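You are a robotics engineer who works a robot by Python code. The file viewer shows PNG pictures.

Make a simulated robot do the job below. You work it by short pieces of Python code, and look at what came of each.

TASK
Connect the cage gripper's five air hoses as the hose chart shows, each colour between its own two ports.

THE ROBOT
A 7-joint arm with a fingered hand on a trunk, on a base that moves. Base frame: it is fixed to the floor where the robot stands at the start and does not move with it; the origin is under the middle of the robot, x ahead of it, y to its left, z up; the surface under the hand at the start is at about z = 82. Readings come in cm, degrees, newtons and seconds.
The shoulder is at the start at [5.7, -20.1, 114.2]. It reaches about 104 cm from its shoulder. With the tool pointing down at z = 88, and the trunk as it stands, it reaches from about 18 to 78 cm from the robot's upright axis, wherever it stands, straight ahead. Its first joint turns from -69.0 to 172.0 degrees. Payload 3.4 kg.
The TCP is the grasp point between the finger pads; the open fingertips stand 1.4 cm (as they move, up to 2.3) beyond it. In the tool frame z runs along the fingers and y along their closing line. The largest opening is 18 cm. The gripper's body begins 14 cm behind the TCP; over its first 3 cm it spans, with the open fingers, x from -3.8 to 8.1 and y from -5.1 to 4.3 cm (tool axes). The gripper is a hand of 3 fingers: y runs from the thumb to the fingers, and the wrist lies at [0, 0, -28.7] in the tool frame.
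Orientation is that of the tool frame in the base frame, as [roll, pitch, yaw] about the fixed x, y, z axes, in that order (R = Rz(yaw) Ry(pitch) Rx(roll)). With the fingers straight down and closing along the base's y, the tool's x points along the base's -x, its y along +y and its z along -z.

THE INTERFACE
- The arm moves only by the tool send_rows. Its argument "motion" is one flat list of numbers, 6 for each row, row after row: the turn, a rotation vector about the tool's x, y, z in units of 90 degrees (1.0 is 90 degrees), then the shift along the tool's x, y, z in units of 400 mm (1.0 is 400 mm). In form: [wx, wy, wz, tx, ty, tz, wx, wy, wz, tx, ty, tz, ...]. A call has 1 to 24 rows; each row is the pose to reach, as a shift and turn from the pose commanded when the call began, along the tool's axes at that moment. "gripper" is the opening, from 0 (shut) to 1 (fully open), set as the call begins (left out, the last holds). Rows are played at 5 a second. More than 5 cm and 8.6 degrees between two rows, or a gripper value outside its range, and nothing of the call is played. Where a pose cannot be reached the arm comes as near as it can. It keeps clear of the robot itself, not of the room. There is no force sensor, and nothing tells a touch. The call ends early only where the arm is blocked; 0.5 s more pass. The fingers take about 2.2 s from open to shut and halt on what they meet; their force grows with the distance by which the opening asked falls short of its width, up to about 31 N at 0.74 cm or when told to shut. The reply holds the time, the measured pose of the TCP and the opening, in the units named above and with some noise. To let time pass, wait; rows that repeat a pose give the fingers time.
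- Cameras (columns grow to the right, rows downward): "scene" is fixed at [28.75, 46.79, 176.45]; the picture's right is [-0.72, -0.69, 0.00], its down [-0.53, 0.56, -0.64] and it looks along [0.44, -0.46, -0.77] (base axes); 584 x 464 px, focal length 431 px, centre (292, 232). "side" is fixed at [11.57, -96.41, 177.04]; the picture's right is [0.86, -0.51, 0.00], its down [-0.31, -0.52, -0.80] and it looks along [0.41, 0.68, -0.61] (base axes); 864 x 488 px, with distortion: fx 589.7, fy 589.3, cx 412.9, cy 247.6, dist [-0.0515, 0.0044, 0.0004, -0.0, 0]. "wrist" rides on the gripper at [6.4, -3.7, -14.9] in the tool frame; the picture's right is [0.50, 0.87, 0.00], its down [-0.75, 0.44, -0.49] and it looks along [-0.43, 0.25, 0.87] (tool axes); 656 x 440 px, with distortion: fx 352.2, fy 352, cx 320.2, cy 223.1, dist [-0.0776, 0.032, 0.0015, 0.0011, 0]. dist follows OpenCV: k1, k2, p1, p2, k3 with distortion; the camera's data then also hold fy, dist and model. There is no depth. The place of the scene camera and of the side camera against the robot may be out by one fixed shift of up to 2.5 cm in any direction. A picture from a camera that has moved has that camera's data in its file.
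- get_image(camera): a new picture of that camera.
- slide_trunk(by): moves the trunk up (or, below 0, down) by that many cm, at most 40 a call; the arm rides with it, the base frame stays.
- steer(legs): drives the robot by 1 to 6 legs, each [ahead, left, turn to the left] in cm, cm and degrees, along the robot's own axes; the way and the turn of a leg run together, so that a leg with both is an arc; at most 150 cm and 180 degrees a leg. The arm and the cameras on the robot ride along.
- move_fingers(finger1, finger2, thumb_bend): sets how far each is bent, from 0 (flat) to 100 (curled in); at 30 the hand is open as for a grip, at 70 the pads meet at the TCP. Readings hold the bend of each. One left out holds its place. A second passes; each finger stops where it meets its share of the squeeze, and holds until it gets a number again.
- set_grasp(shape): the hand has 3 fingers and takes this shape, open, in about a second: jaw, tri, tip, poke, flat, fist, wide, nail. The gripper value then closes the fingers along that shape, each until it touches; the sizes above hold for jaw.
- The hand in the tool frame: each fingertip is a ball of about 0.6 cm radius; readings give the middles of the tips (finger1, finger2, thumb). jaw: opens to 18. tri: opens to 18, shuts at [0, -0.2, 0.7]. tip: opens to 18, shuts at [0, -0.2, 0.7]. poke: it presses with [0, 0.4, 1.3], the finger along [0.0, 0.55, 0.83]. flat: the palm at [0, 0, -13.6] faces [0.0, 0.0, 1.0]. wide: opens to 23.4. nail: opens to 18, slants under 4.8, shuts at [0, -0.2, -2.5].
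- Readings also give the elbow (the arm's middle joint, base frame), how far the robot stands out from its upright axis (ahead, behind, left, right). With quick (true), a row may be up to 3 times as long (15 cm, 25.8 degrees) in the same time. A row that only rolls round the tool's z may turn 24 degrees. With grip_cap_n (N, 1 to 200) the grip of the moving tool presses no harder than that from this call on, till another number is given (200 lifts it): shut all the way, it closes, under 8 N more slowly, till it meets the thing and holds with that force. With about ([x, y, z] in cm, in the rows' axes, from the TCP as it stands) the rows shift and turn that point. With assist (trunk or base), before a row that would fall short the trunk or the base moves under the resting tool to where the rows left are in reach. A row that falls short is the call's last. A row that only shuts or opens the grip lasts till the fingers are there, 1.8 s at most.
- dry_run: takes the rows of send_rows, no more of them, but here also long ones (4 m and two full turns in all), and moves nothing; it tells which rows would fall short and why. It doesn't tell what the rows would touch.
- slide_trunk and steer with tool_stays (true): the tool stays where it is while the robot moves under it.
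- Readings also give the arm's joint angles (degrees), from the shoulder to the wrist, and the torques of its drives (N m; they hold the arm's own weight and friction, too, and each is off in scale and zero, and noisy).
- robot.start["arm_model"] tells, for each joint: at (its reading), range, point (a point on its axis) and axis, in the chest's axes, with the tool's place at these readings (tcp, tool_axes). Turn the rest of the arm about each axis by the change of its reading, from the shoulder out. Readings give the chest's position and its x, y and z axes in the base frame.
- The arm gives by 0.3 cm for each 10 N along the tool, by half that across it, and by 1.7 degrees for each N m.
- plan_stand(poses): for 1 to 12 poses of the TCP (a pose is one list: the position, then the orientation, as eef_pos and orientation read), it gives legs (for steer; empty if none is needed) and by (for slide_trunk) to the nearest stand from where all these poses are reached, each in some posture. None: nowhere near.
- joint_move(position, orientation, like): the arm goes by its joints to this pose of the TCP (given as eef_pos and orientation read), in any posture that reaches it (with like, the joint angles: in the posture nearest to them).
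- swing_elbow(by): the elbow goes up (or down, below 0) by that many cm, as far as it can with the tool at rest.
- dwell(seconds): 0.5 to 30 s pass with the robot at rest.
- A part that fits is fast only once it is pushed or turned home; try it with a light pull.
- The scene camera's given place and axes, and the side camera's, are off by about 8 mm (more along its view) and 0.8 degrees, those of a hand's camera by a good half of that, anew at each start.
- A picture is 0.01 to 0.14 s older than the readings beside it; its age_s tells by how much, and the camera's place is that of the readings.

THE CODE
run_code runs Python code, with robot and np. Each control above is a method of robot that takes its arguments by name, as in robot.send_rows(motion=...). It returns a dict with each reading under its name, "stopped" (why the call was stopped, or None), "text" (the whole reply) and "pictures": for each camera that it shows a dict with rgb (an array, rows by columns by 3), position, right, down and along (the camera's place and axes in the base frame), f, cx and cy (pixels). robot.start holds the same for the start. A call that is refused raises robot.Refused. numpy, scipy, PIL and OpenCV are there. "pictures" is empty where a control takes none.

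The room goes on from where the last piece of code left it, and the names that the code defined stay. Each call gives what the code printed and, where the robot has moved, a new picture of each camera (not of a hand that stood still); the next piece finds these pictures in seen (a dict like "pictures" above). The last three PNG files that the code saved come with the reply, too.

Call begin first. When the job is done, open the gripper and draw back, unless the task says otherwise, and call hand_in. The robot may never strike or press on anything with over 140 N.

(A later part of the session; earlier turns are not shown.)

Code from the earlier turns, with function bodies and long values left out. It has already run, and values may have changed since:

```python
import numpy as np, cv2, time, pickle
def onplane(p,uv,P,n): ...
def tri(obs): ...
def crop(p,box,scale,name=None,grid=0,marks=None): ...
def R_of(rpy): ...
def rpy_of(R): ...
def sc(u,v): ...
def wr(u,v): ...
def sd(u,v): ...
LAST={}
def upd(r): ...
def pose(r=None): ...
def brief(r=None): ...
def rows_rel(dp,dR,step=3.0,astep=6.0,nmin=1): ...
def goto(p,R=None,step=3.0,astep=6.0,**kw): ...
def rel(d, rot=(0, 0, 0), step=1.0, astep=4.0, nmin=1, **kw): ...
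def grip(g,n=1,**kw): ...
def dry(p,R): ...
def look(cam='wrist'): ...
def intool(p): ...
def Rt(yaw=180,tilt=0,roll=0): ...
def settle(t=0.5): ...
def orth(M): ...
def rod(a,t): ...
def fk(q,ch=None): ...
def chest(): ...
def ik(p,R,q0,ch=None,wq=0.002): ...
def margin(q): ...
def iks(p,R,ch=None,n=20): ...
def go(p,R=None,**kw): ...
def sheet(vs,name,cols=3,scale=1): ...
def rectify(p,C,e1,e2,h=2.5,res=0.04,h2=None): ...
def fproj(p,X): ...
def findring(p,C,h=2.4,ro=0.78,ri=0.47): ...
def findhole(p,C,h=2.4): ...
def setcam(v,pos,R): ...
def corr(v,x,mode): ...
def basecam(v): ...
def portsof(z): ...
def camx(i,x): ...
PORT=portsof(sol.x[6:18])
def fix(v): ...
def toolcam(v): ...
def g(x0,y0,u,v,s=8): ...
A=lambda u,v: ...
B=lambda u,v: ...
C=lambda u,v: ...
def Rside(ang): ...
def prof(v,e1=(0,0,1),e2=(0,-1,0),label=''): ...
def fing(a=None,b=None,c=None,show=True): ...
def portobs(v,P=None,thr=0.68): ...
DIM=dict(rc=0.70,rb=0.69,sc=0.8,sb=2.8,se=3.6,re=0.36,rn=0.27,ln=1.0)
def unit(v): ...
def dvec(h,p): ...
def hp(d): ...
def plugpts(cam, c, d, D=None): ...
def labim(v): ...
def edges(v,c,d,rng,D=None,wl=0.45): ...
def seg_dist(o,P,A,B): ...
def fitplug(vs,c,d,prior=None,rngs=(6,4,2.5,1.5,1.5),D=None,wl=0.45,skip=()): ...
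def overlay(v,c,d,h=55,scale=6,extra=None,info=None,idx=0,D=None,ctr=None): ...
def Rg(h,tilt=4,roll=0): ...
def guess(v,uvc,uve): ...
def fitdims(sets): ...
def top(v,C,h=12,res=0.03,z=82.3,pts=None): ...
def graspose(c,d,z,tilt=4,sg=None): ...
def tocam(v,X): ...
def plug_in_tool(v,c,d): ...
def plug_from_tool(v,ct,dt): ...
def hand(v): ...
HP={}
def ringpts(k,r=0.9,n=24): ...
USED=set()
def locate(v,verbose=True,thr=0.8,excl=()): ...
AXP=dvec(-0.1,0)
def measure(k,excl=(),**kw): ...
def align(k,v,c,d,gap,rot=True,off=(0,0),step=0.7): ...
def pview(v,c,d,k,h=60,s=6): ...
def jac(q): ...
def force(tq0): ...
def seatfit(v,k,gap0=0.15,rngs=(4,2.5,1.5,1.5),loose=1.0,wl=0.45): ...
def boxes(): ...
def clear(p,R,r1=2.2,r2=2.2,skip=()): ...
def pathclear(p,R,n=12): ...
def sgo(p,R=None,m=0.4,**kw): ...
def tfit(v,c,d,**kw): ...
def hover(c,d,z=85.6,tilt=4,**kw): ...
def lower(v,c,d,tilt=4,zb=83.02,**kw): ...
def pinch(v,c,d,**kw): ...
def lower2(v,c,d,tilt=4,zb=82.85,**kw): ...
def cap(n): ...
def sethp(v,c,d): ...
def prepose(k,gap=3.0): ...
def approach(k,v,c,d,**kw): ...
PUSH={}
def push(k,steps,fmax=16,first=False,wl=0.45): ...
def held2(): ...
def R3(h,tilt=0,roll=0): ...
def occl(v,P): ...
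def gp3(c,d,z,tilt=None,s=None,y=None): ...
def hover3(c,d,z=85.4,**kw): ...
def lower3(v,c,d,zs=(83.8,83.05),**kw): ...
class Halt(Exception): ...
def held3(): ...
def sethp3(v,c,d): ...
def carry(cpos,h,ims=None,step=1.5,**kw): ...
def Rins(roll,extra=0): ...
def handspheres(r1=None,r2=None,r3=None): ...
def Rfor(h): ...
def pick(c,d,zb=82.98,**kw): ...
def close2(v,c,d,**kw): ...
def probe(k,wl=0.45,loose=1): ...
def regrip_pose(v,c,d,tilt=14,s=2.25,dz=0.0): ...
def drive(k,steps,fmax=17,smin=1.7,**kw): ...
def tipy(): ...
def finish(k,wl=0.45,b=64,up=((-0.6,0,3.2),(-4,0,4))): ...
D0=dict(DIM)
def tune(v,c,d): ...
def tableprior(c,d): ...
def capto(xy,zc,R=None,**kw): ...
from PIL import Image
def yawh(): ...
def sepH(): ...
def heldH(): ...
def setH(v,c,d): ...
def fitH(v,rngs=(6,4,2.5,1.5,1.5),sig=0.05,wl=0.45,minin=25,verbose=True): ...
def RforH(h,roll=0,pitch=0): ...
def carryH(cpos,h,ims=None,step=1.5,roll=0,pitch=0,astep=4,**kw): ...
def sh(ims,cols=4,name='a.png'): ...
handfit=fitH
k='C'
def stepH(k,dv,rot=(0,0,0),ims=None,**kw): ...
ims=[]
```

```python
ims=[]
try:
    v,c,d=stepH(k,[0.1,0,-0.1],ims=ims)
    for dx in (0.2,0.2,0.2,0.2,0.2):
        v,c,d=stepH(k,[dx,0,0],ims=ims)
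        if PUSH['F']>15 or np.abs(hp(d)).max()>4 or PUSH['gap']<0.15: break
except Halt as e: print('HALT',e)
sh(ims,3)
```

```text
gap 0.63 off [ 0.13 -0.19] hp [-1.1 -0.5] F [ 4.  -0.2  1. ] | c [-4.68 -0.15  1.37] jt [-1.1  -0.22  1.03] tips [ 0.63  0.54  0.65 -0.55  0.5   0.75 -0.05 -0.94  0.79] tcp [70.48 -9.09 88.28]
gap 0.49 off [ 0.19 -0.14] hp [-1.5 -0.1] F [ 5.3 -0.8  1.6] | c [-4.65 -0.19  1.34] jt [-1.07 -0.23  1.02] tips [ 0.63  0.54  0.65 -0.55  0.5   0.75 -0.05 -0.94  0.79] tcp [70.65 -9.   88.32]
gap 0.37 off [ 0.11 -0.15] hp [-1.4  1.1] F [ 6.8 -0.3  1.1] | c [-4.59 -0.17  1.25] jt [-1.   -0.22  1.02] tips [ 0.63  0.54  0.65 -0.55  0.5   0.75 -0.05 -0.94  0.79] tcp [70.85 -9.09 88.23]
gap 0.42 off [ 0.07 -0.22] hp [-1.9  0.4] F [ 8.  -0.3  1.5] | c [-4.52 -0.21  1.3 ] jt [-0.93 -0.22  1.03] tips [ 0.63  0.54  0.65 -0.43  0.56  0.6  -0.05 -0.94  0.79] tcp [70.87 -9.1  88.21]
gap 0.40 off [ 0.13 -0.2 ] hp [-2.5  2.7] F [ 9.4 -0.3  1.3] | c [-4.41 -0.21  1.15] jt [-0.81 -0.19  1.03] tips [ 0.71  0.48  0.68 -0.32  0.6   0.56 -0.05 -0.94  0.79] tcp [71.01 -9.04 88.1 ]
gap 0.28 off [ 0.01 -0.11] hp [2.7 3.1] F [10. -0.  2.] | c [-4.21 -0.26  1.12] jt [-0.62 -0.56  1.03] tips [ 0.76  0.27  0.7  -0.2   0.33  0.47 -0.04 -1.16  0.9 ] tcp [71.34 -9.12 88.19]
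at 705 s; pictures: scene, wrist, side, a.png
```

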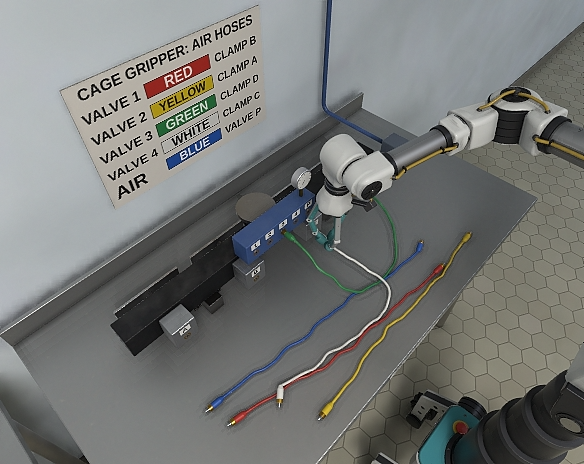

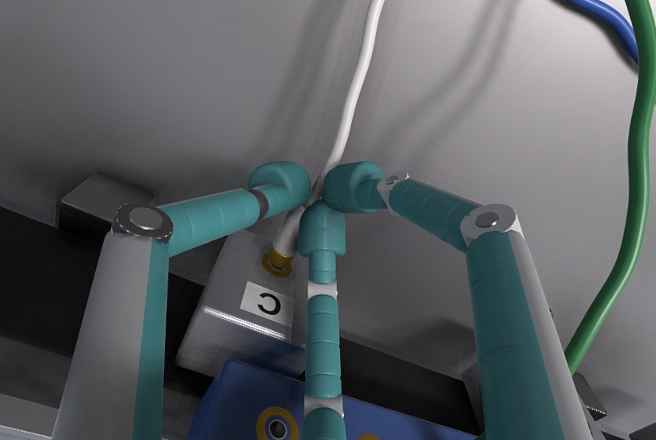

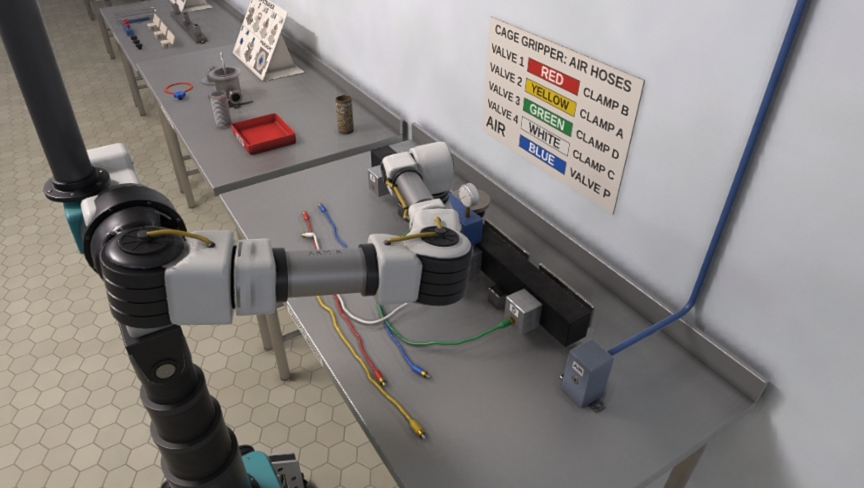

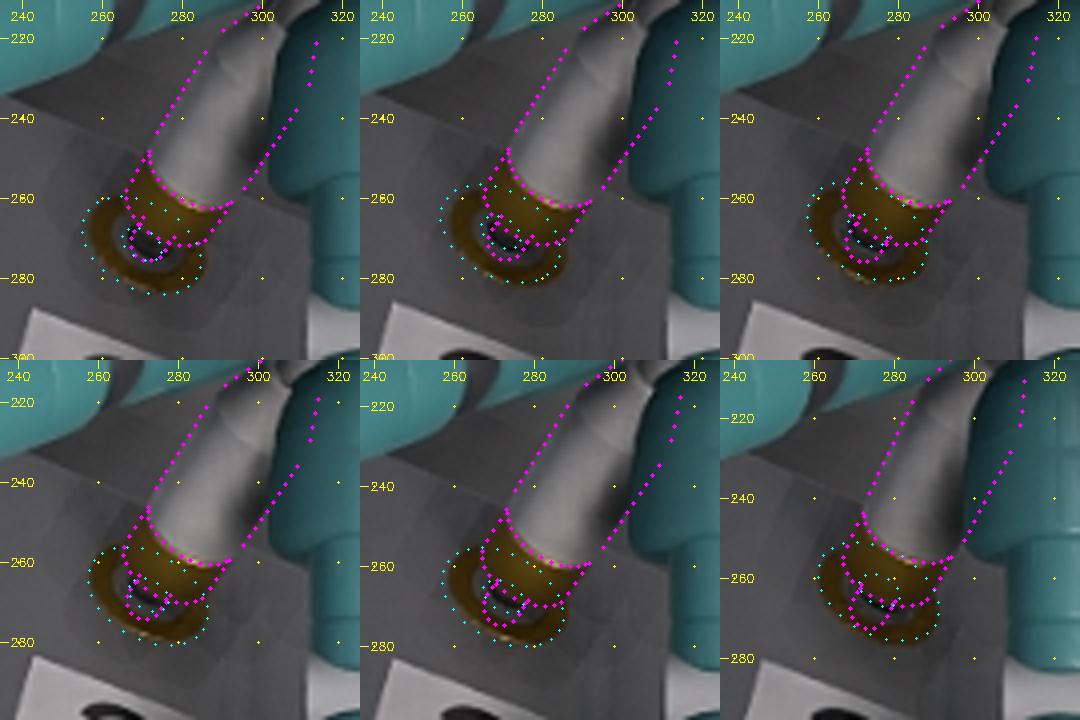

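```python
def probeH(k,ims=None,wl=0.45,g0=None):
    v=locate(fix(look()),verbose=False,excl=(k,)); F=force(PUSH['tq0']); cands=[]
    g0=PUSH['gap'] if g0 is None else g0
    # refine the picture's shift from the ring itself is not done; prior ties the nipple to the port
    for g in (g0,max(g0-0.3,0.03),g0+0.2):
        def prior(c,d):
            e=c+d*(PORT[k][0]-c[0])-PORT[k]; return np.array([e[1]/0.12,e[2]/0.08,(d[1]-AXP[1])/0.15,d[2]/0.1])
        c,d,info=fitplug([v],PORT[k]-AXP*g,AXP,prior,rngs=(5,3,2,1.5),skip=('nip','cf','collar') if g<0.4 else ('nip',),wl=wl); cands.append((info['inl']/max(1,info['n'])*(info['n']>8),c,d,info))
    _,c,d,info=max(cands,key=lambda t:t[0]); PUSH['gap']=PORT[k][0]-c[0]; PUSH['F']=F[0]; ct,dt=plug_in_tool(v,c,d)
    print('gap %.2f'%PUSH['gap'],'off',np.round((c-PORT[k])[1:],2),'hp',np.round(hp(d),1),'inl',info['inl'],info['n'],'F',np.round(F[:3],1),'| c',np.round(ct,2),'jt',np.round(ct-3.6*dt,2),'tips',v['tips'].ravel(),'tcp',np.round(hand(v)[0],2))
    if ims is not None: ims.append(pview(v,c,d,k,45,4))
    return v,c,d
ims=[]
v,c,d=probeH(k,ims)
rel([0.1,0.12,0],step=0.2); settle(); v,c,d=probeH(k,ims)
if PUSH['gap']>0.2:
    rel([0.15,0,0],step=0.2); settle(); v,c,d=probeH(k,ims)
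sh(ims,3)
```

```text
gap 0.36 off [-0.07 -0.03] hp [0.4 2.2] inl 23 23 F [10. -0.  2.] | c [-4.13 -0.35  1.04] jt [-0.54 -0.51  0.88] tips [ 0.76  0.27  0.7  -0.2   0.33  0.47 -0.04 -1.16  0.9 ] tcp [71.34 -9.12 88.19]
gap 0.30 off [-0.   -0.06] hp [-1.2  8.9] inl 34 34 F [ 8.3  0.3 -0.4] | c [-3.96 -0.37  1.18] jt [-0.37 -0.43  1.45] tips [ 0.64  0.56  0.68 -0.43  0.61  0.63  0.02 -0.26  0.6 ] tcp [71.56 -9.03 88.31]
gap 0.38 off [-0.03 -0.04] hp [-0.7  5. ] inl 14 14 F [11.4 -0.6  0.3] | c [-3.86 -0.39  1.11] jt [-0.26 -0.49  1.14] tips [ 0.57  0.41  0.71 -0.43  0.47  0.69 -0.02 -0.41  0.66] tcp [71.59 -9.04 88.27]
at 708 s; pictures: scene, wrist, side, a.png
```

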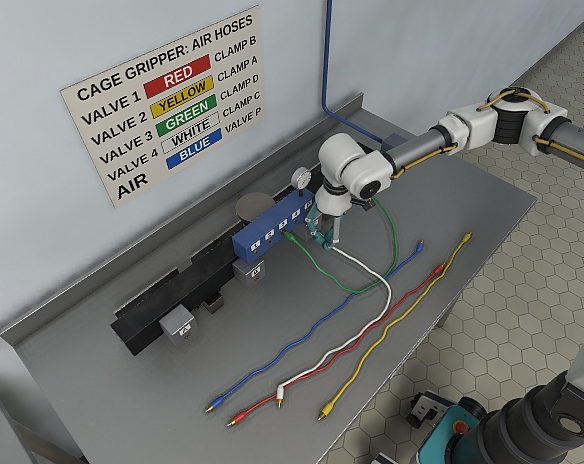

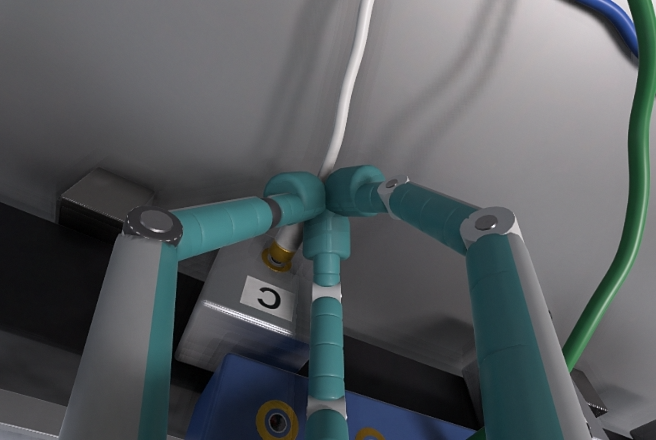

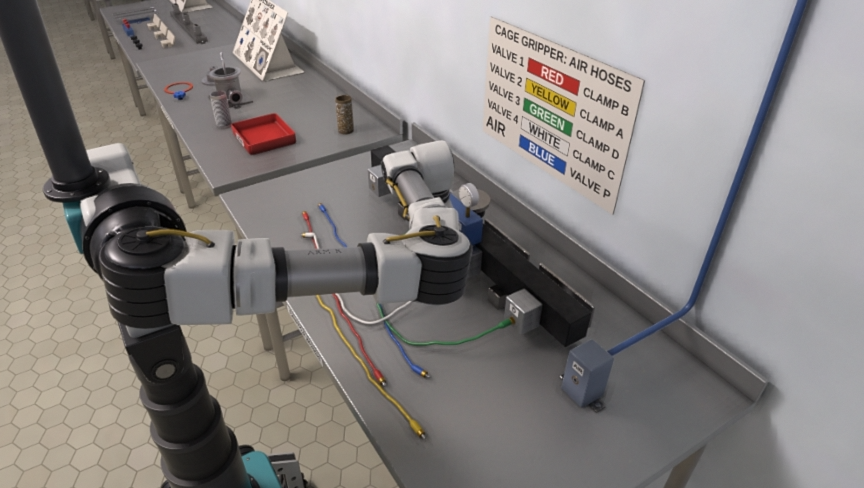

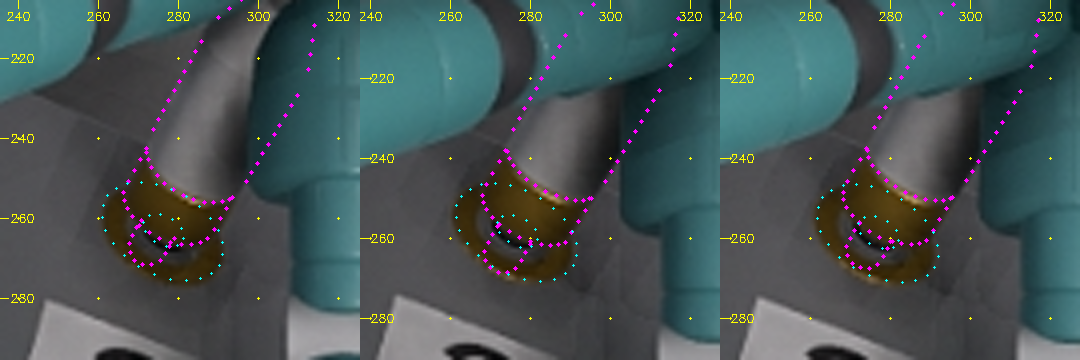

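```python
ims=[]
rel([-0.6,0,0.25],step=0.25); settle(); v,c,d=probeH(k,ims)
rel([-0.3,0,0.8],step=0.4); fing(66,66,60); settle(); v,c,d=probeH(k,ims)
rel([-2,0,2.5],step=1.0); settle(); v,c,d=probeH(k,ims)
sh(ims,3)
```

```text
gap 0.40 off [-0.   -0.04] hp [0.2 4.2] inl 16 16 F [-1.1 -0.4 -0.1] | c [-4.08 -0.36  1.38] jt [-0.48 -0.51  1.32] tips [ 0.57  0.41  0.71 -0.41  0.33  0.68 -0.01 -0.56  0.66] tcp [71.32 -9.03 88.49]
(66, 66, 60) [[1.25, 0.84, 0.86], [-1.26, 0.77, 0.75], [0.01, -2.85, 0.69]] [66.0, 66.0, 60.0] None
gap 0.39 off [ 0.06 -0.03] hp [0.8 5.6] inl 43 43 F [-0.1 -0.5  1.2] | c [-4.33 -0.3   2.15] jt [-0.74 -0.49  2.18] tips [ 1.25  0.84  0.86 -1.26  0.77  0.75  0.01 -2.85  0.69] tcp [71.01 -9.03 89.24]
gap 0.37 off [-0.02 -0.07] hp [0.6 5.4] inl 38 38 F [ 0.3 -0.3 -0. ] | c [-6.07 -0.25  4.96] jt [-2.48 -0.44  4.98] tips [ 1.25  0.84  0.86 -1.26  0.77  0.75  0.01 -2.85  0.69] tcp [69.04 -9.07 91.85]
at 717 s; pictures: scene, wrist, side, a.png
```

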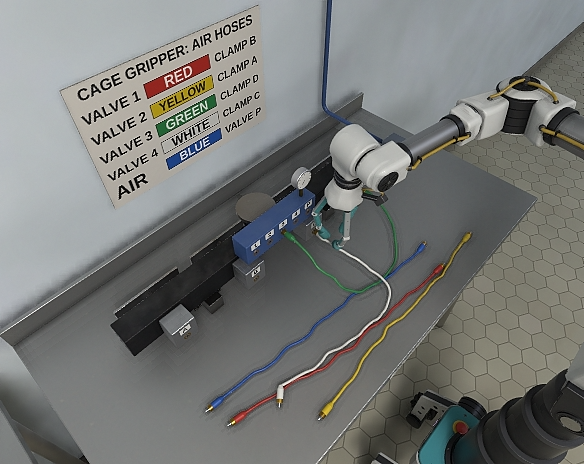

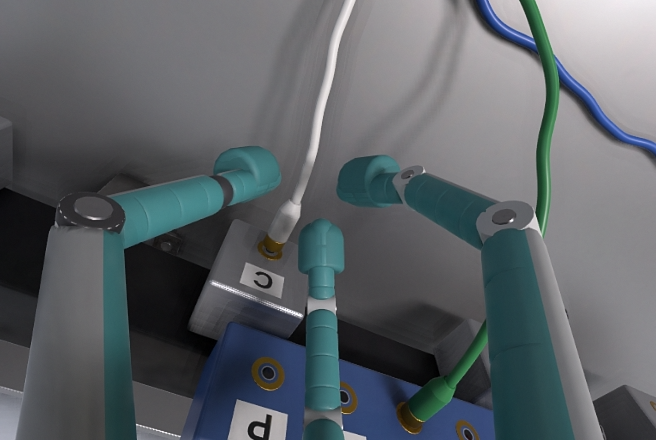

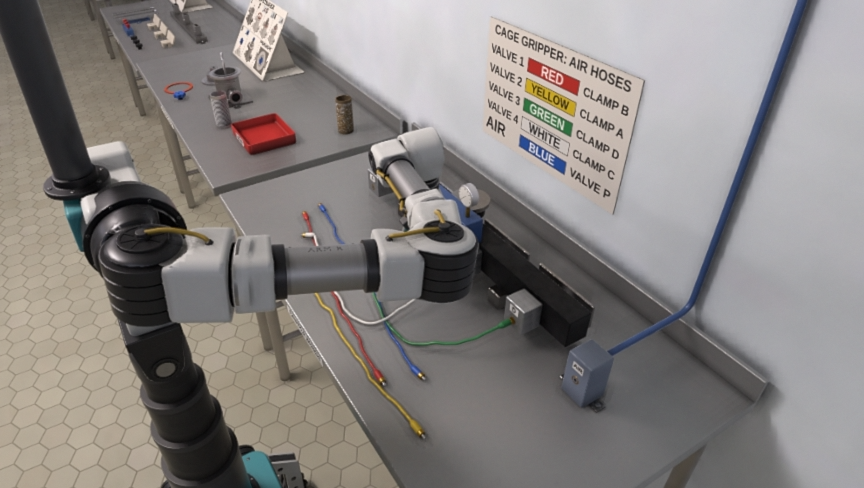

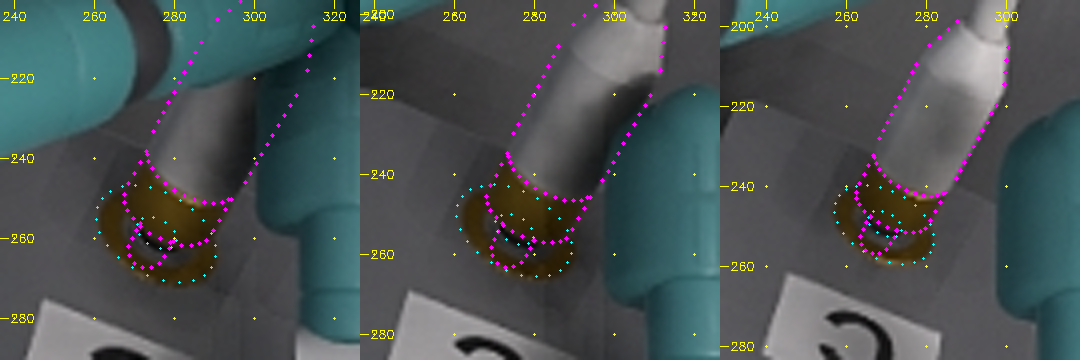

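```python
def topinch(k,c,d,tilt=14,s=2.25):
    R=Rg(0,tilt); g=c-d*s; p=g-R@np.array([0,0.62,0.88])
    t,R0=pose()
    if not sgo([min(t[0],PORT[k][0]-8.5),t[1],max(t[2],p[2]+4)],R0,step=1.5): raise Halt('move')
    if not sgo(p+[-4.5,0,4.0],R,step=1.5,astep=7): raise Halt('move')
    fing(64,64,0); settle(1.0)
    if not sgo(p+[-0.8,0,2.4],R,step=1.2): raise Halt('move')
    settle()
ims=[]
try:
    topinch(k,c,d); v,c,d=probe(k); ims.append(pview(v,c,d,k,60,4))
    R=Rg(0,14); p=c-d*2.25-R@np.array([0,0.62,0.88]); print(clear(p,R),clear(p+[1.2,0,0],R,1.0,1.0),LAST['joint angles'])
except Halt as e: print('HALT',e)
sh(ims)
```

```text
(64, 64, 0) [[1.68, 0.99, 0.83], [-1.7, 1.01, 0.8], [-0.01, -12.46, -0.67]] [64.0, 64.0, 23.0] None
gap 0.23 off [-0.01 -0.1 ] hp [2.1 9.2] inl 27 27 F [ 0.1 -0.5 -0.2] tips [ 1.68  0.99  0.83 -1.7   1.01  0.8 ] s 2.03 piv [0.16 3.57] tcp [71.81 -9.8  90.3 ]
[(0.49, 'clampC', 19), (2.15, 'valve', 7), (3.94, 'plug3', 10)] [(-0.71, 'clampC', 3), (0.97, 'valve', 7), (3.33, 'gauge', 41)] [77.3, 25.8, -87.8, 104.0, 62.9, -86.5, 78.6]
at 726 s; pictures: scene, wrist, side, a.png
```

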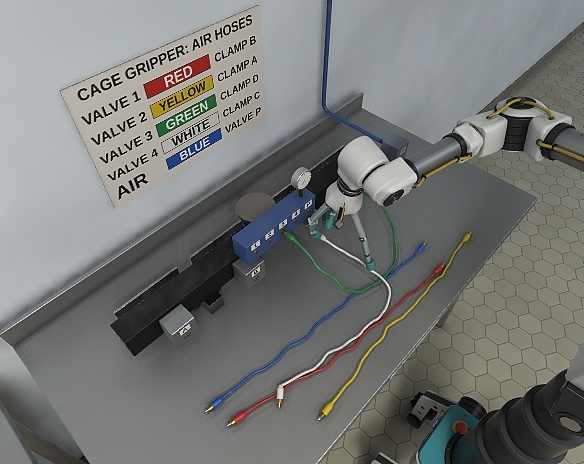

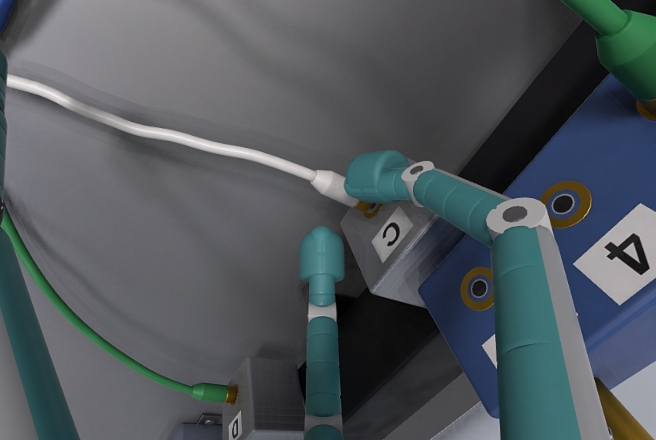

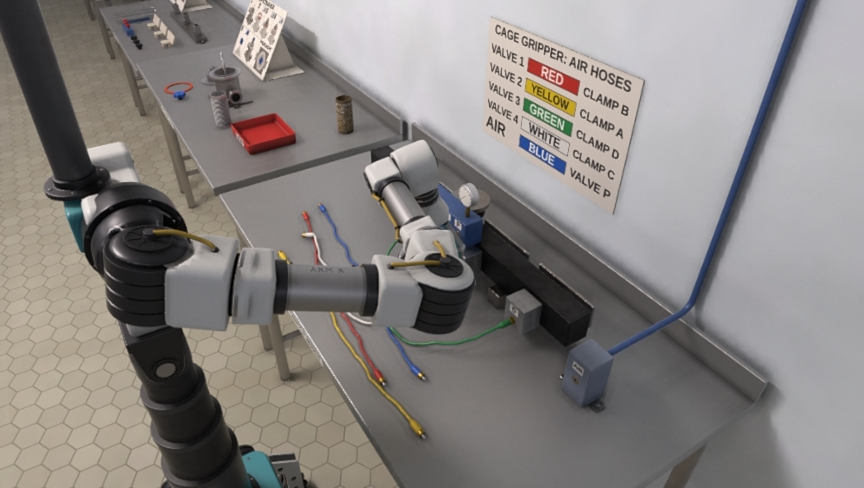

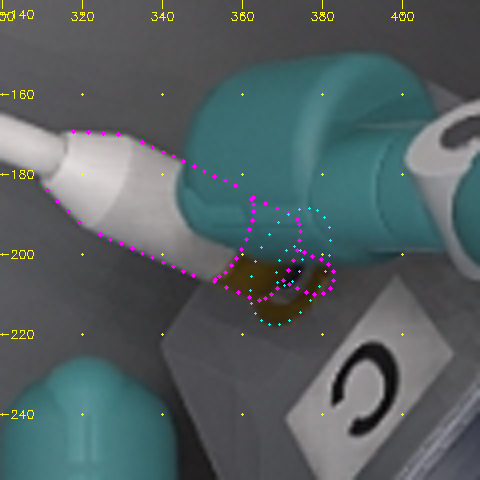

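```python
d=dvec(0.6,5.4); c=PORT[k]-d*0.37+[0,0,-0.03]; PUSH['gap']=0.37
ims=[]
regrip_pose(v,c,d,dz=0.0); settle(); v,c,d=probe(k); ims.append(pview(v,c,d,k,50,4))
sh(ims)
```

```text
clear [(0.64, 'clampC', 19), (2.29, 'valve', 7), (3.87, 'plug3', 10)]
gap 0.19 off [-0.02 -0.13] hp [ 3.3 11.6] inl 40 40 F [-0.2 -0.5  0.2] tips [ 1.68  0.99  0.83 -1.7   1.01  0.8 ] s 1.97 piv [-0.14  1.21] tcp [72.51 -9.54 87.92]
at 728 s; pictures: scene, wrist, side, a.png
```

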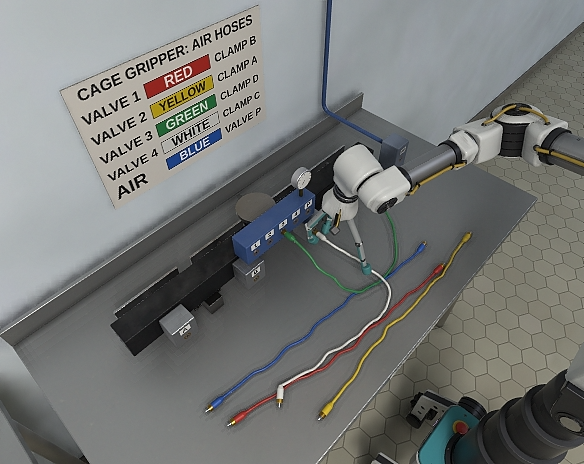

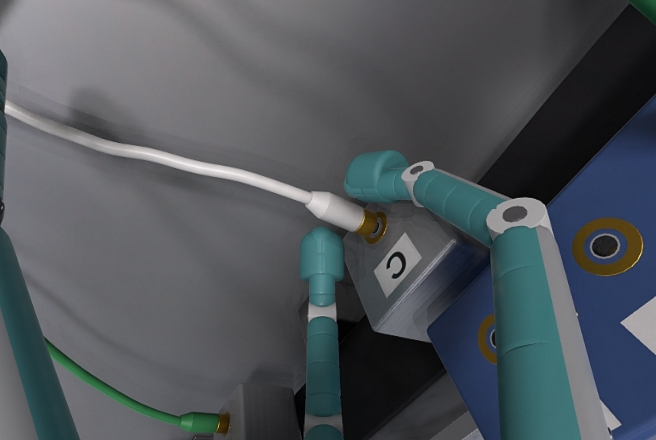

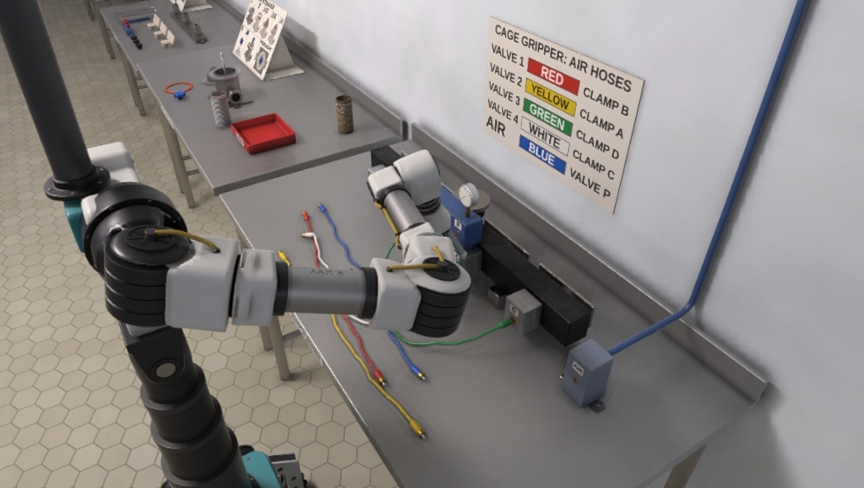

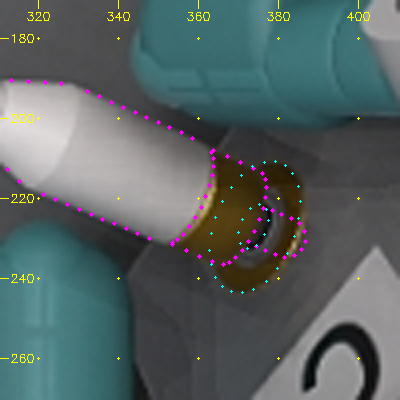

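```python
def pfit(k,v,g0,p0=0,psig=0.1,skip=('nip',),wl=0.45,rngs=(5,3,2,1.5)):
    def prior(c,d):
        e=c+d*(PORT[k][0]-c[0])-PORT[k]; return np.array([e[1]/0.1,e[2]/0.06,(d[1]-AXP[1])/0.1,(d[2]-np.sin(np.radians(p0)))/psig])
    c,d,info=fitplug([v],PORT[k]-dvec(0,p0)*g0,dvec(0,p0),prior,rngs=rngs,skip=skip,wl=wl)
    ct,dt=plug_in_tool(v,c,d); ym=v['tips'][:2,1].mean(); g=ct+dt*(0.62-ct[1])/dt[1]
    print('gap %.2f'%(PORT[k][0]-c[0]),'off',np.round((c-PORT[k])[1:],2),'hp',np.round(hp(d),1),'inl',info['inl'],info['n'],'c',np.round(ct,2),'at y=.62',np.round(g,2))
    return c,d
ims=[]
for rb in (0.675,0.69,0.705):
    DIM.update(rb=rb,re=0.38+rb-0.675); c,d=pfit(k,v,0.4,5); ims.append(pview(v,c,d,k,45,5))
sh(ims)
```

```text
gap 0.37 off [ 0.04 -0.02] hp [0.6 6.1] inl 59 60 c [0.02 2.82 1.14] at y=.62 [0.   0.62 0.83]
gap 0.28 off [ 0.   -0.09] hp [1.7 8.4] inl 57 60 c [-0.01  2.89  1.23] at y=.62 [-0.07  0.62  1.01]
gap 0.19 off [-0.03 -0.15] hp [ 2.8 10.8] inl 55 58 c [-0.04  2.96  1.31] at y=.62 [-0.15  0.62  1.18]
at 728 s; pictures: a.png
```

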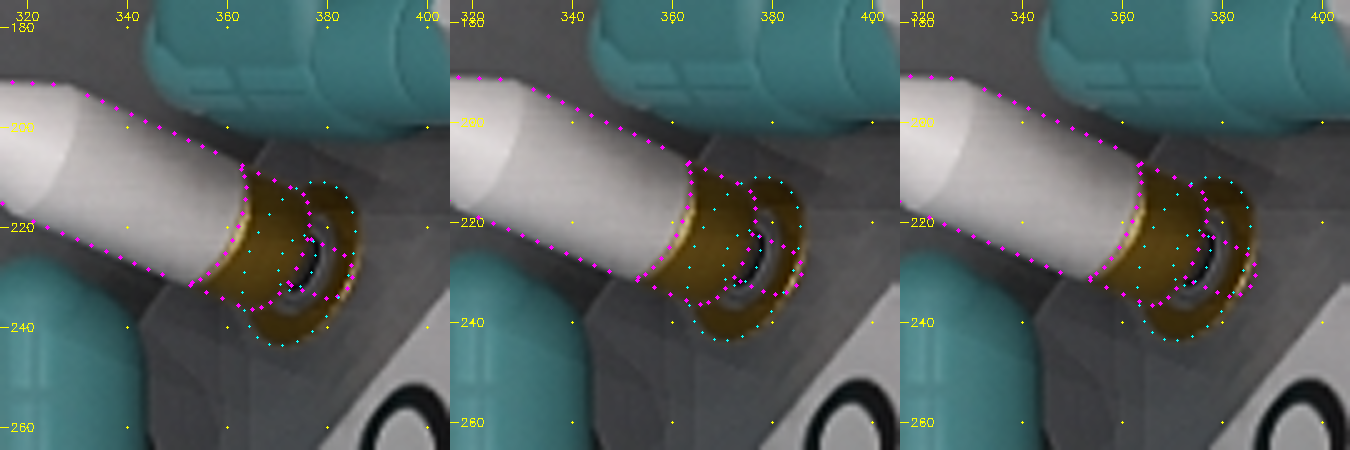

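```python
DIM.update(D0); ims=[]; PUSH['gap']=0.37
rel([0,0,-0.1],step=0.2); settle(); PUSH['tq0']=np.array(LAST['joint torques'])
fing(70,70); settle(); v,c,d=probe(k); ims.append(pview(v,c,d,k,45,4))
rel([0,0,0.22],step=0.2); settle(); v,c,d=probe(k); ims.append(pview(v,c,d,k,45,4))
sh(ims)
```

```text
(70, 70, None) [[1.08, 0.33, 0.9], [-1.04, 0.43, 0.85], [-0.03, -13.77, -1.47]] [68.0, 68.0, 0.0] None
gap 0.38 off [ 0.02 -0.05] hp [-0.2  4.3] inl 25 25 F [-3.8  0.3 -1.6] tips [ 0.91  0.34  0.93 -1.08  0.42  0.97] s 2.26 piv [0.03 0.74] tcp [72.68 -9.55 87.92]
gap 0.36 off [ 0.   -0.03] hp [0.4 4. ] inl 27 27 F [-4.1  0.3  0.3] tips [ 0.91  0.34  0.93 -1.08  0.42  0.97] s 2.28 piv [0.   0.82] tcp [72.65 -9.56 88.03]
at 732 s; pictures: scene, wrist, side, a.png
```

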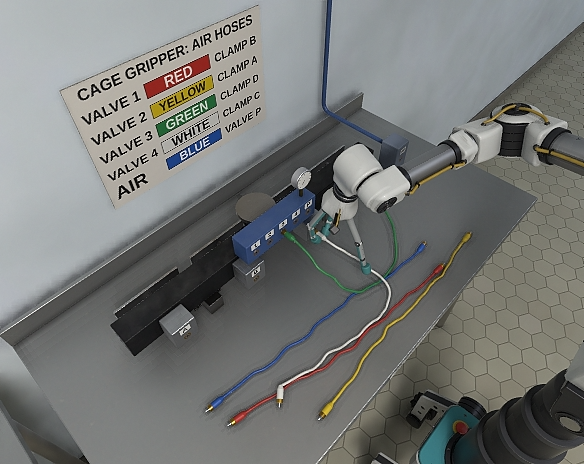

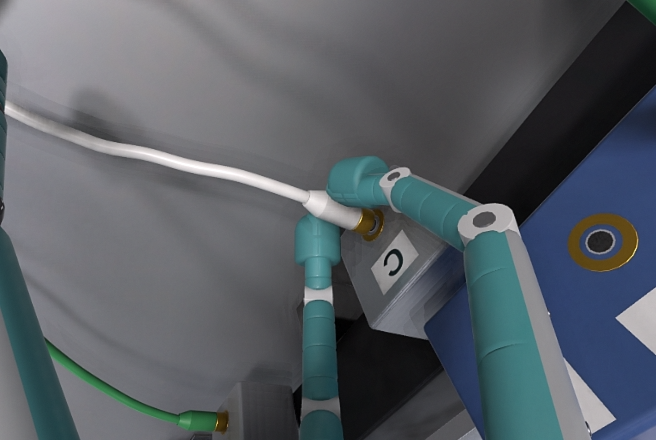

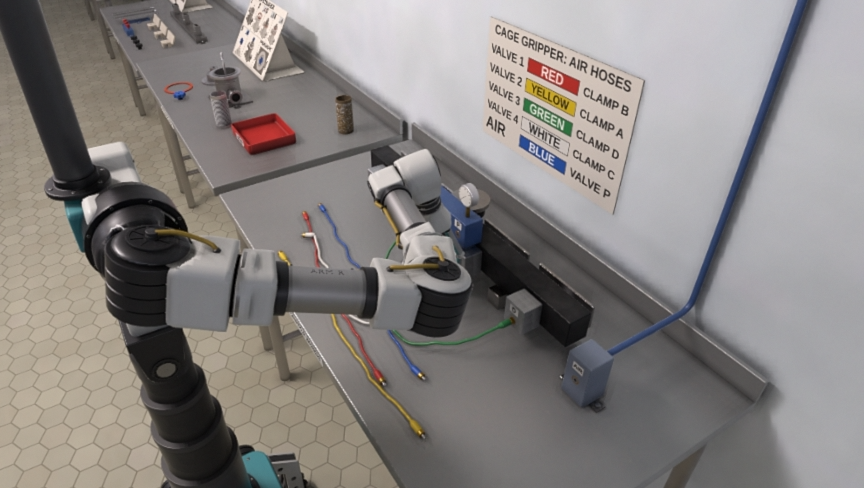

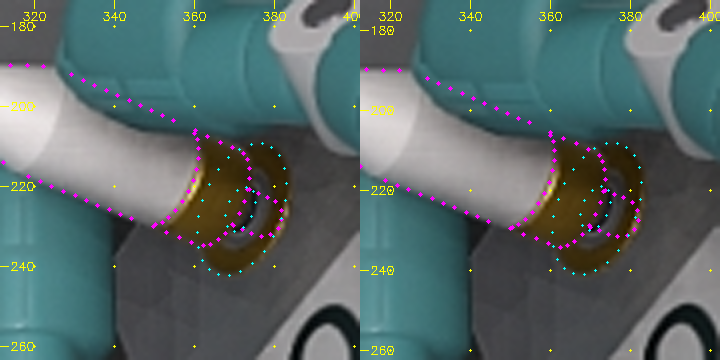

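```python
ims=[]
rel([0.4,0,0.18],step=0.25); settle(); v,c,d=probe(k); ims.append(pview(v,c,d,k,45,4))
if held2(): ims+=drive(k,[0.35,0.3,0.25,0.25,0.2,0.2])
sh(ims,4)
```

```text
gap 0.38 off [-0.01  0.01] hp [0.3 1.7] inl 26 26 F [0.9 0.6 1.4] tips [ 0.97  0.17  0.87 -1.04  0.14  0.92] s 2.23 piv [-0.07  0.85] tcp [72.87 -9.51 88.24]
gap 0.29 off [-0.01 -0.03] hp [1.2 3.1] inl 28 28 F [2.6 1.  0.8] tips [ 1.02  0.03  0.87 -1.07 -0.02  0.92] s 2.22 piv [-0.13  0.85] tcp [73.13 -9.48 88.18]
gap 0.35 off [-0.01 -0.01] hp [0.4 2. ] inl 26 26 F [5.4 0.6 1.1] tips [ 1.01 -0.23  0.8  -1.1  -0.2   0.82] s 2.18 piv [-0.08  0.72] tcp [73.36 -9.49 88.18]
gap 0.36 off [0.01 0.  ] hp [0.2 1.5] inl 28 28 F [7.3 0.7 1. ] tips [ 1.03 -0.27  0.78 -1.14 -0.26  0.79] s 2.05 piv [-0.07  0.67] tcp [73.53 -9.48 88.17]
gap 0.37 off [-0.01  0.  ] hp [0.3 1.5] inl 27 27 F [8.8 1.  0.8] tips [ 0.89 -0.45  0.61 -1.14 -0.41  0.76] s 2.09 piv [-0.1   0.64] tcp [73.64 -9.47 88.19]
gap 0.37 off [-0.   -0.02] hp [0.5 2.3] inl 28 28 F [10.5  1.   0.7] tips [ 0.85 -0.64  0.69 -1.14 -0.6   0.82] s 2.14 piv [-0.11  0.63] tcp [73.8  -9.46 88.16]
gap 0.42 off [-0.   -0.01] hp [0.5 1.7] inl 29 29 F [11.4  1.1  0.9] tips [ 0.91 -0.71  0.69 -1.08 -0.61  0.71] s 2.04 piv [-0.1   0.57] tcp [73.9  -9.46 88.15]
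at 740 s; pictures: scene, wrist, side, a.png
```

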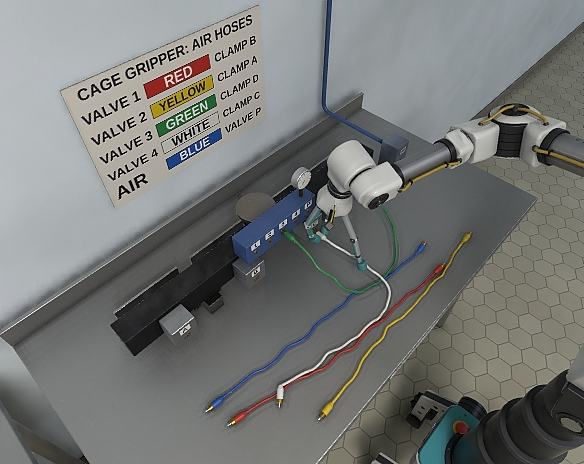

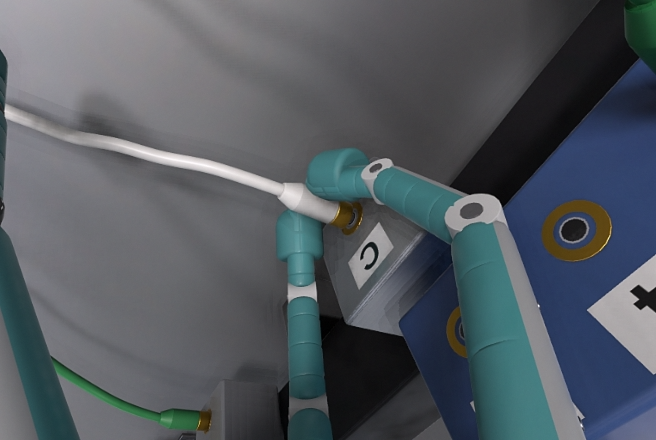

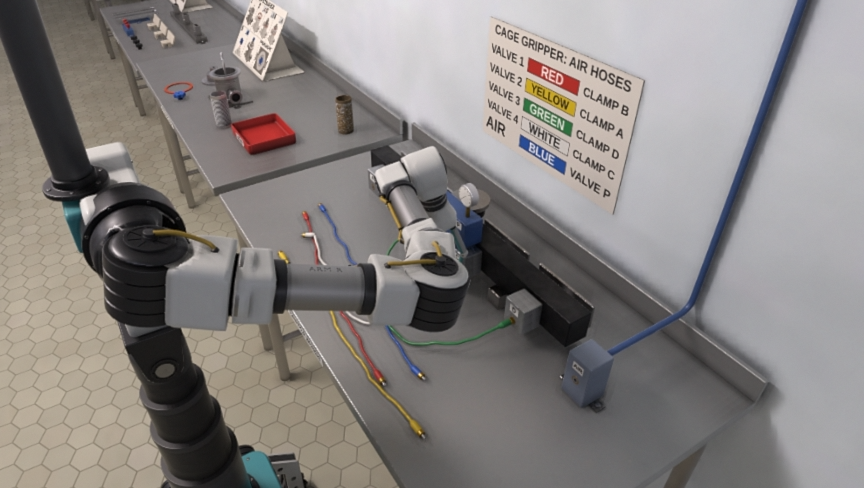

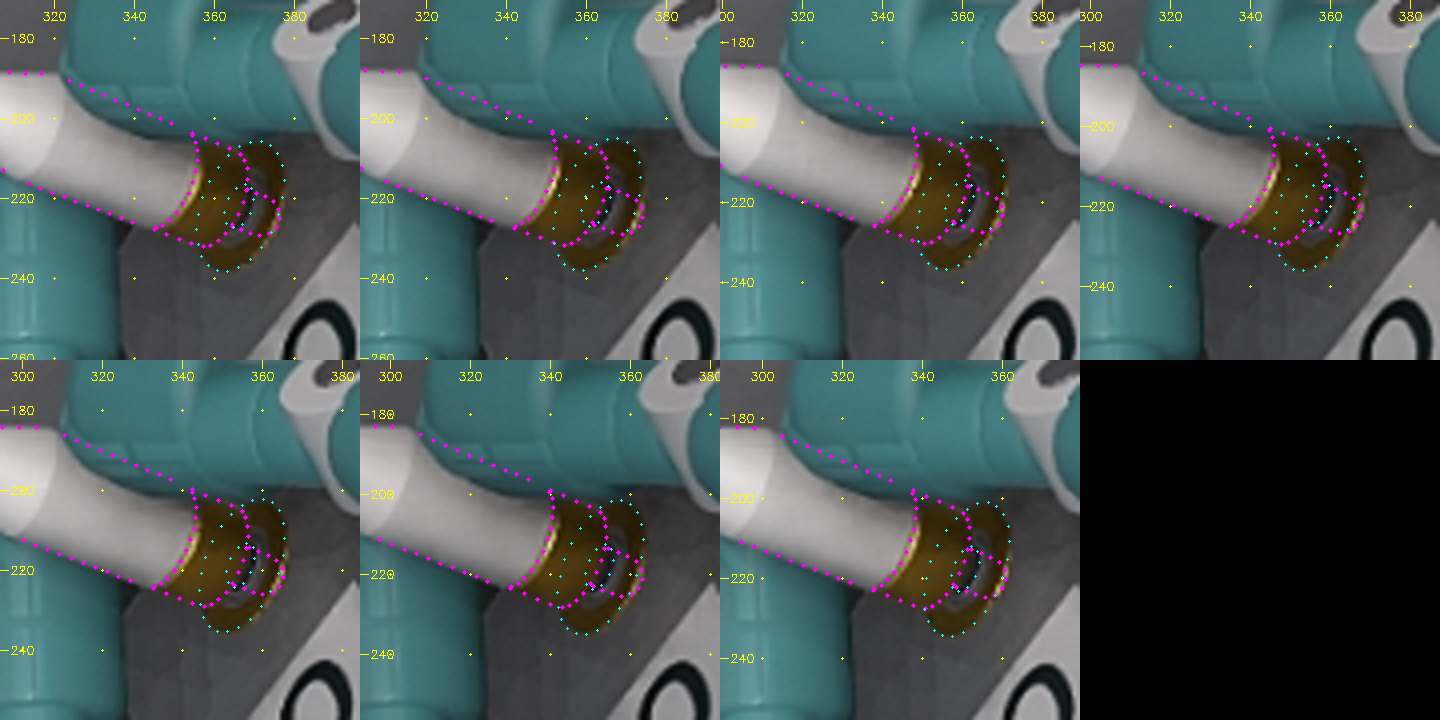

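```python
ims=drive(k,[0.2,0.2,0.2,0.2],fmax=16)
sh(ims,4)
```

```text
gap 0.39 off [ 0.01 -0.02] hp [0.8 2.3] inl 29 29 F [11.4  1.   1.2] tips [ 0.91 -0.71  0.69 -1.2  -0.67  0.72] s 1.95 piv [-0.11  0.52] tcp [74.06 -9.46 88.08]
gap 0.00 off [ 0.01 -0.01] hp [0.7 0.5] inl 29 29 F [9.3 0.8 1.6] tips [ 0.91 -0.71  0.69 -1.26 -0.55  0.74] s 1.89 piv [-0.11  0.51] tcp [74.43 -9.45 88.14]
at 742 s; pictures: scene, wrist, side, a.png
```

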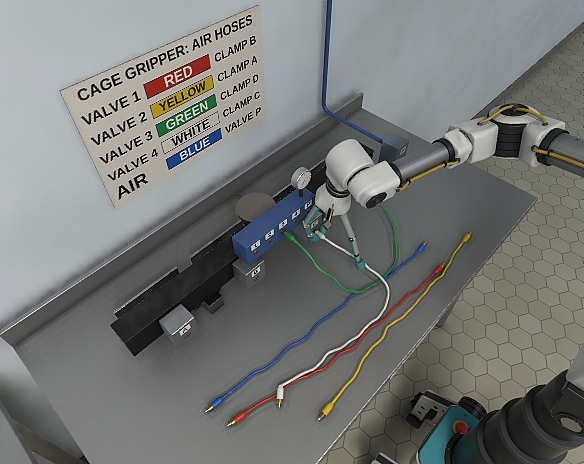

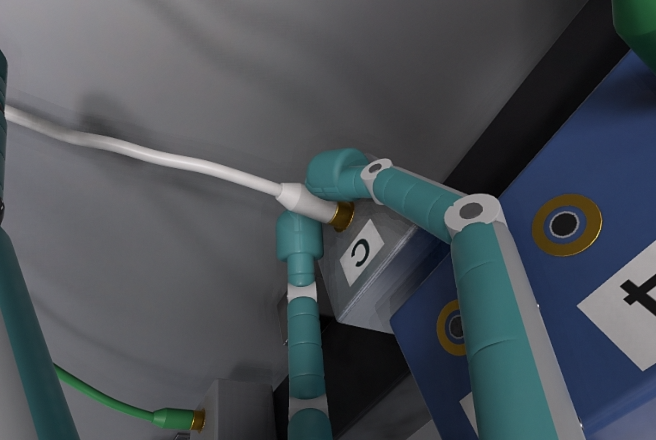

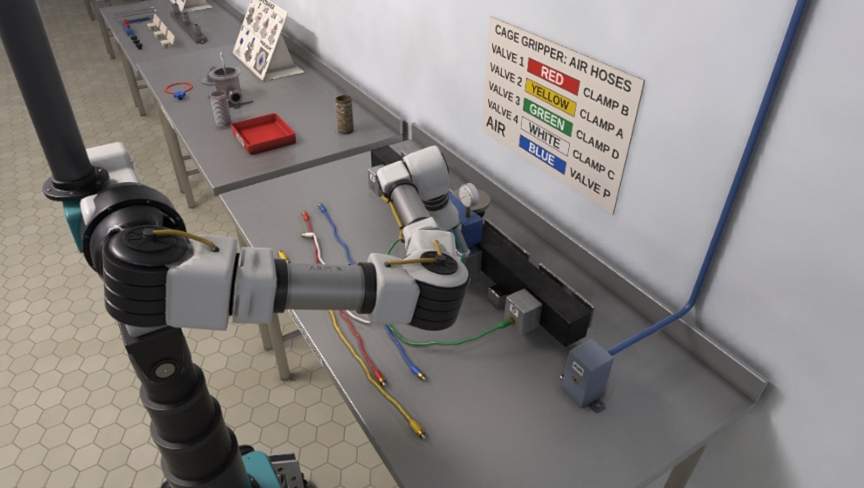

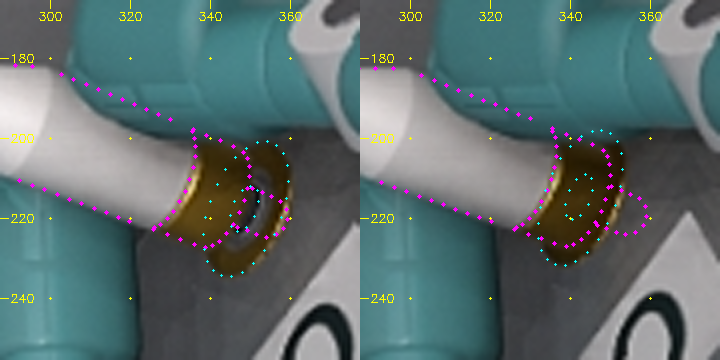

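```python
def finish2(k,wl=0.45,b=64,up=((-0.8,0,3.2),(-4,0,4))):
    ims=[]
    dx=(0.42-tipy())*1.45
    rel([-dx,0,0],step=0.35); settle(); v,c,d=probe(k,wl); g0=PUSH['gap']
    dx2=max(0.3,(0.72-tipy())*1.6); rel([-dx2,0,0],step=0.25); settle(); v,c,d=probe(k,wl); g1=PUSH['gap']; ims.append(pview(v,c,d,k,45,5))
    if g1>0.25: print('NOT LATCHED'); return ims
    fing(66.5,66.5,show=False); rel([-0.3,0,0],step=0.3); fing(b,b,show=False); settle(); v,c,d=probe(k,wl); ims.append(pview(v,c,d,k,45,5)); USED.add(k)
    print('DONE',k,'gaps',g0,g1,PUSH['gap'])
    for u in up: rel(u,step=1.2)
    return ims
ims=finish2('C'); sh(ims)
```

```text
gap 0.00 off [-0.02  0.02] hp [1.7 0.2] inl 27 27 F [-3.2  0.1  2.2] tips [ 0.94  0.14  0.9  -1.11  0.21  0.9 ] s 2.08 piv [-0.11  0.79] tcp [73.38 -9.53 88.25]
gap -0.07 off [-0.03 -0.  ] hp [ 2.7 -0.4] inl 27 27 F [-8.5 -0.4  1.8] tips [ 0.97  0.56  0.88 -1.11  0.67  0.95] s 2.19 piv [-0.1   0.88] tcp [72.88 -9.58 88.23]
gap 0.07 off [0.03 0.06] hp [-0.8 -1.4] inl 40 40 F [ 0.2  0.  -0.3] tips [ 1.77  0.98  0.78 -1.66  0.98  0.76] s 2.42 piv [0.01 0.85] tcp [72.15 -9.5  88.22]
DONE C gaps 0.004344227709609072 -0.06906987169222134 0.07396351333338202
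at 752 s; pictures: scene, wrist, side, a.png
```

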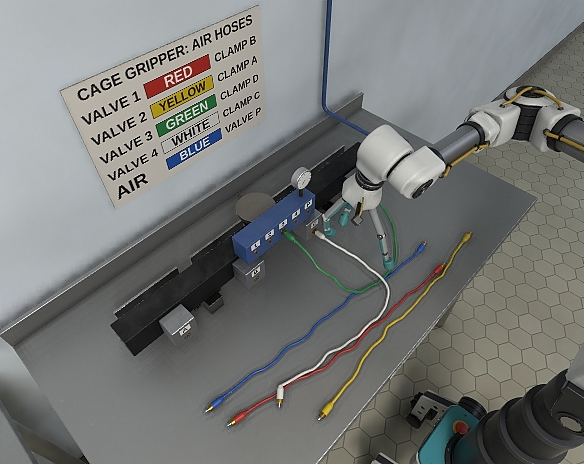

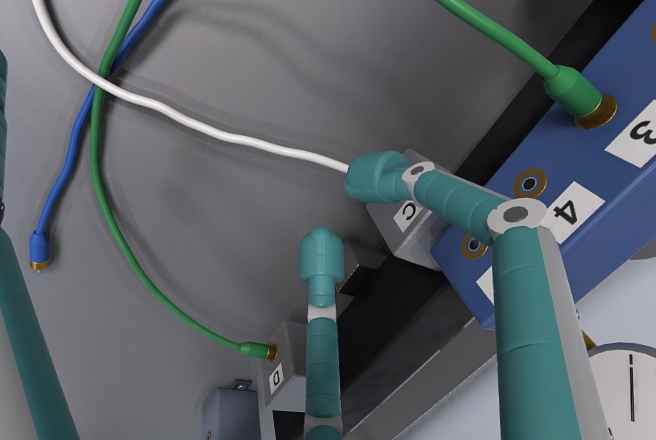

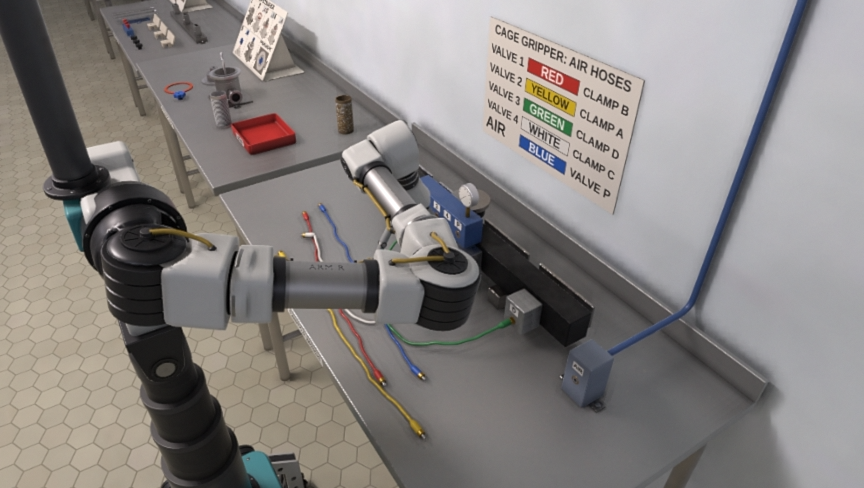

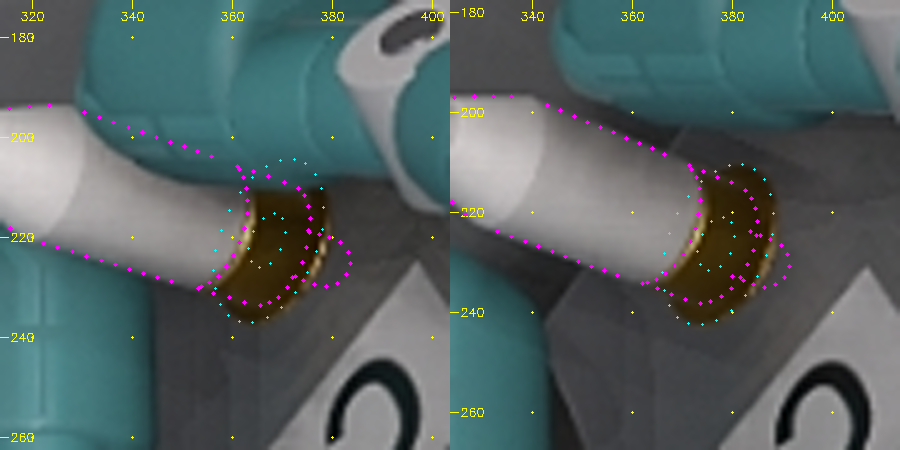

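```python
print(sgo([58,-9,103],Rg(45,0),step=2.5,astep=7)); fing(69,69,62)
upd(robot.steer(legs=[[0,14,0]])); brief()
R=R3(90,0); print(sgo([50,20,94],R,step=2.5,astep=8)); settle(); print(LAST['joint angles'])
v=fix(look()); Image.fromarray(top(v,[51,24],12,0.03)).save('t.png')
```

```text
True
(69, 69, 62) [[0.68, 0.39, 0.76], [-0.77, 0.35, 0.66], [0.04, -4.48, 1.51]] [69.0, 69.0, 62.0] None
t 757.6 pos [57.9, 1.82, 103.12] rpy [179.3, -0.7, 135.0] w 1.4 stop None q [87.6, 29.4, -78.2, 119.4, 92.0, -100.2, 44.9]
True
[82.8, 3.8, -90.0, 111.2, 82.0, -93.5, -72.8]
at 762 s; pictures: scene, wrist, side, t.png
```

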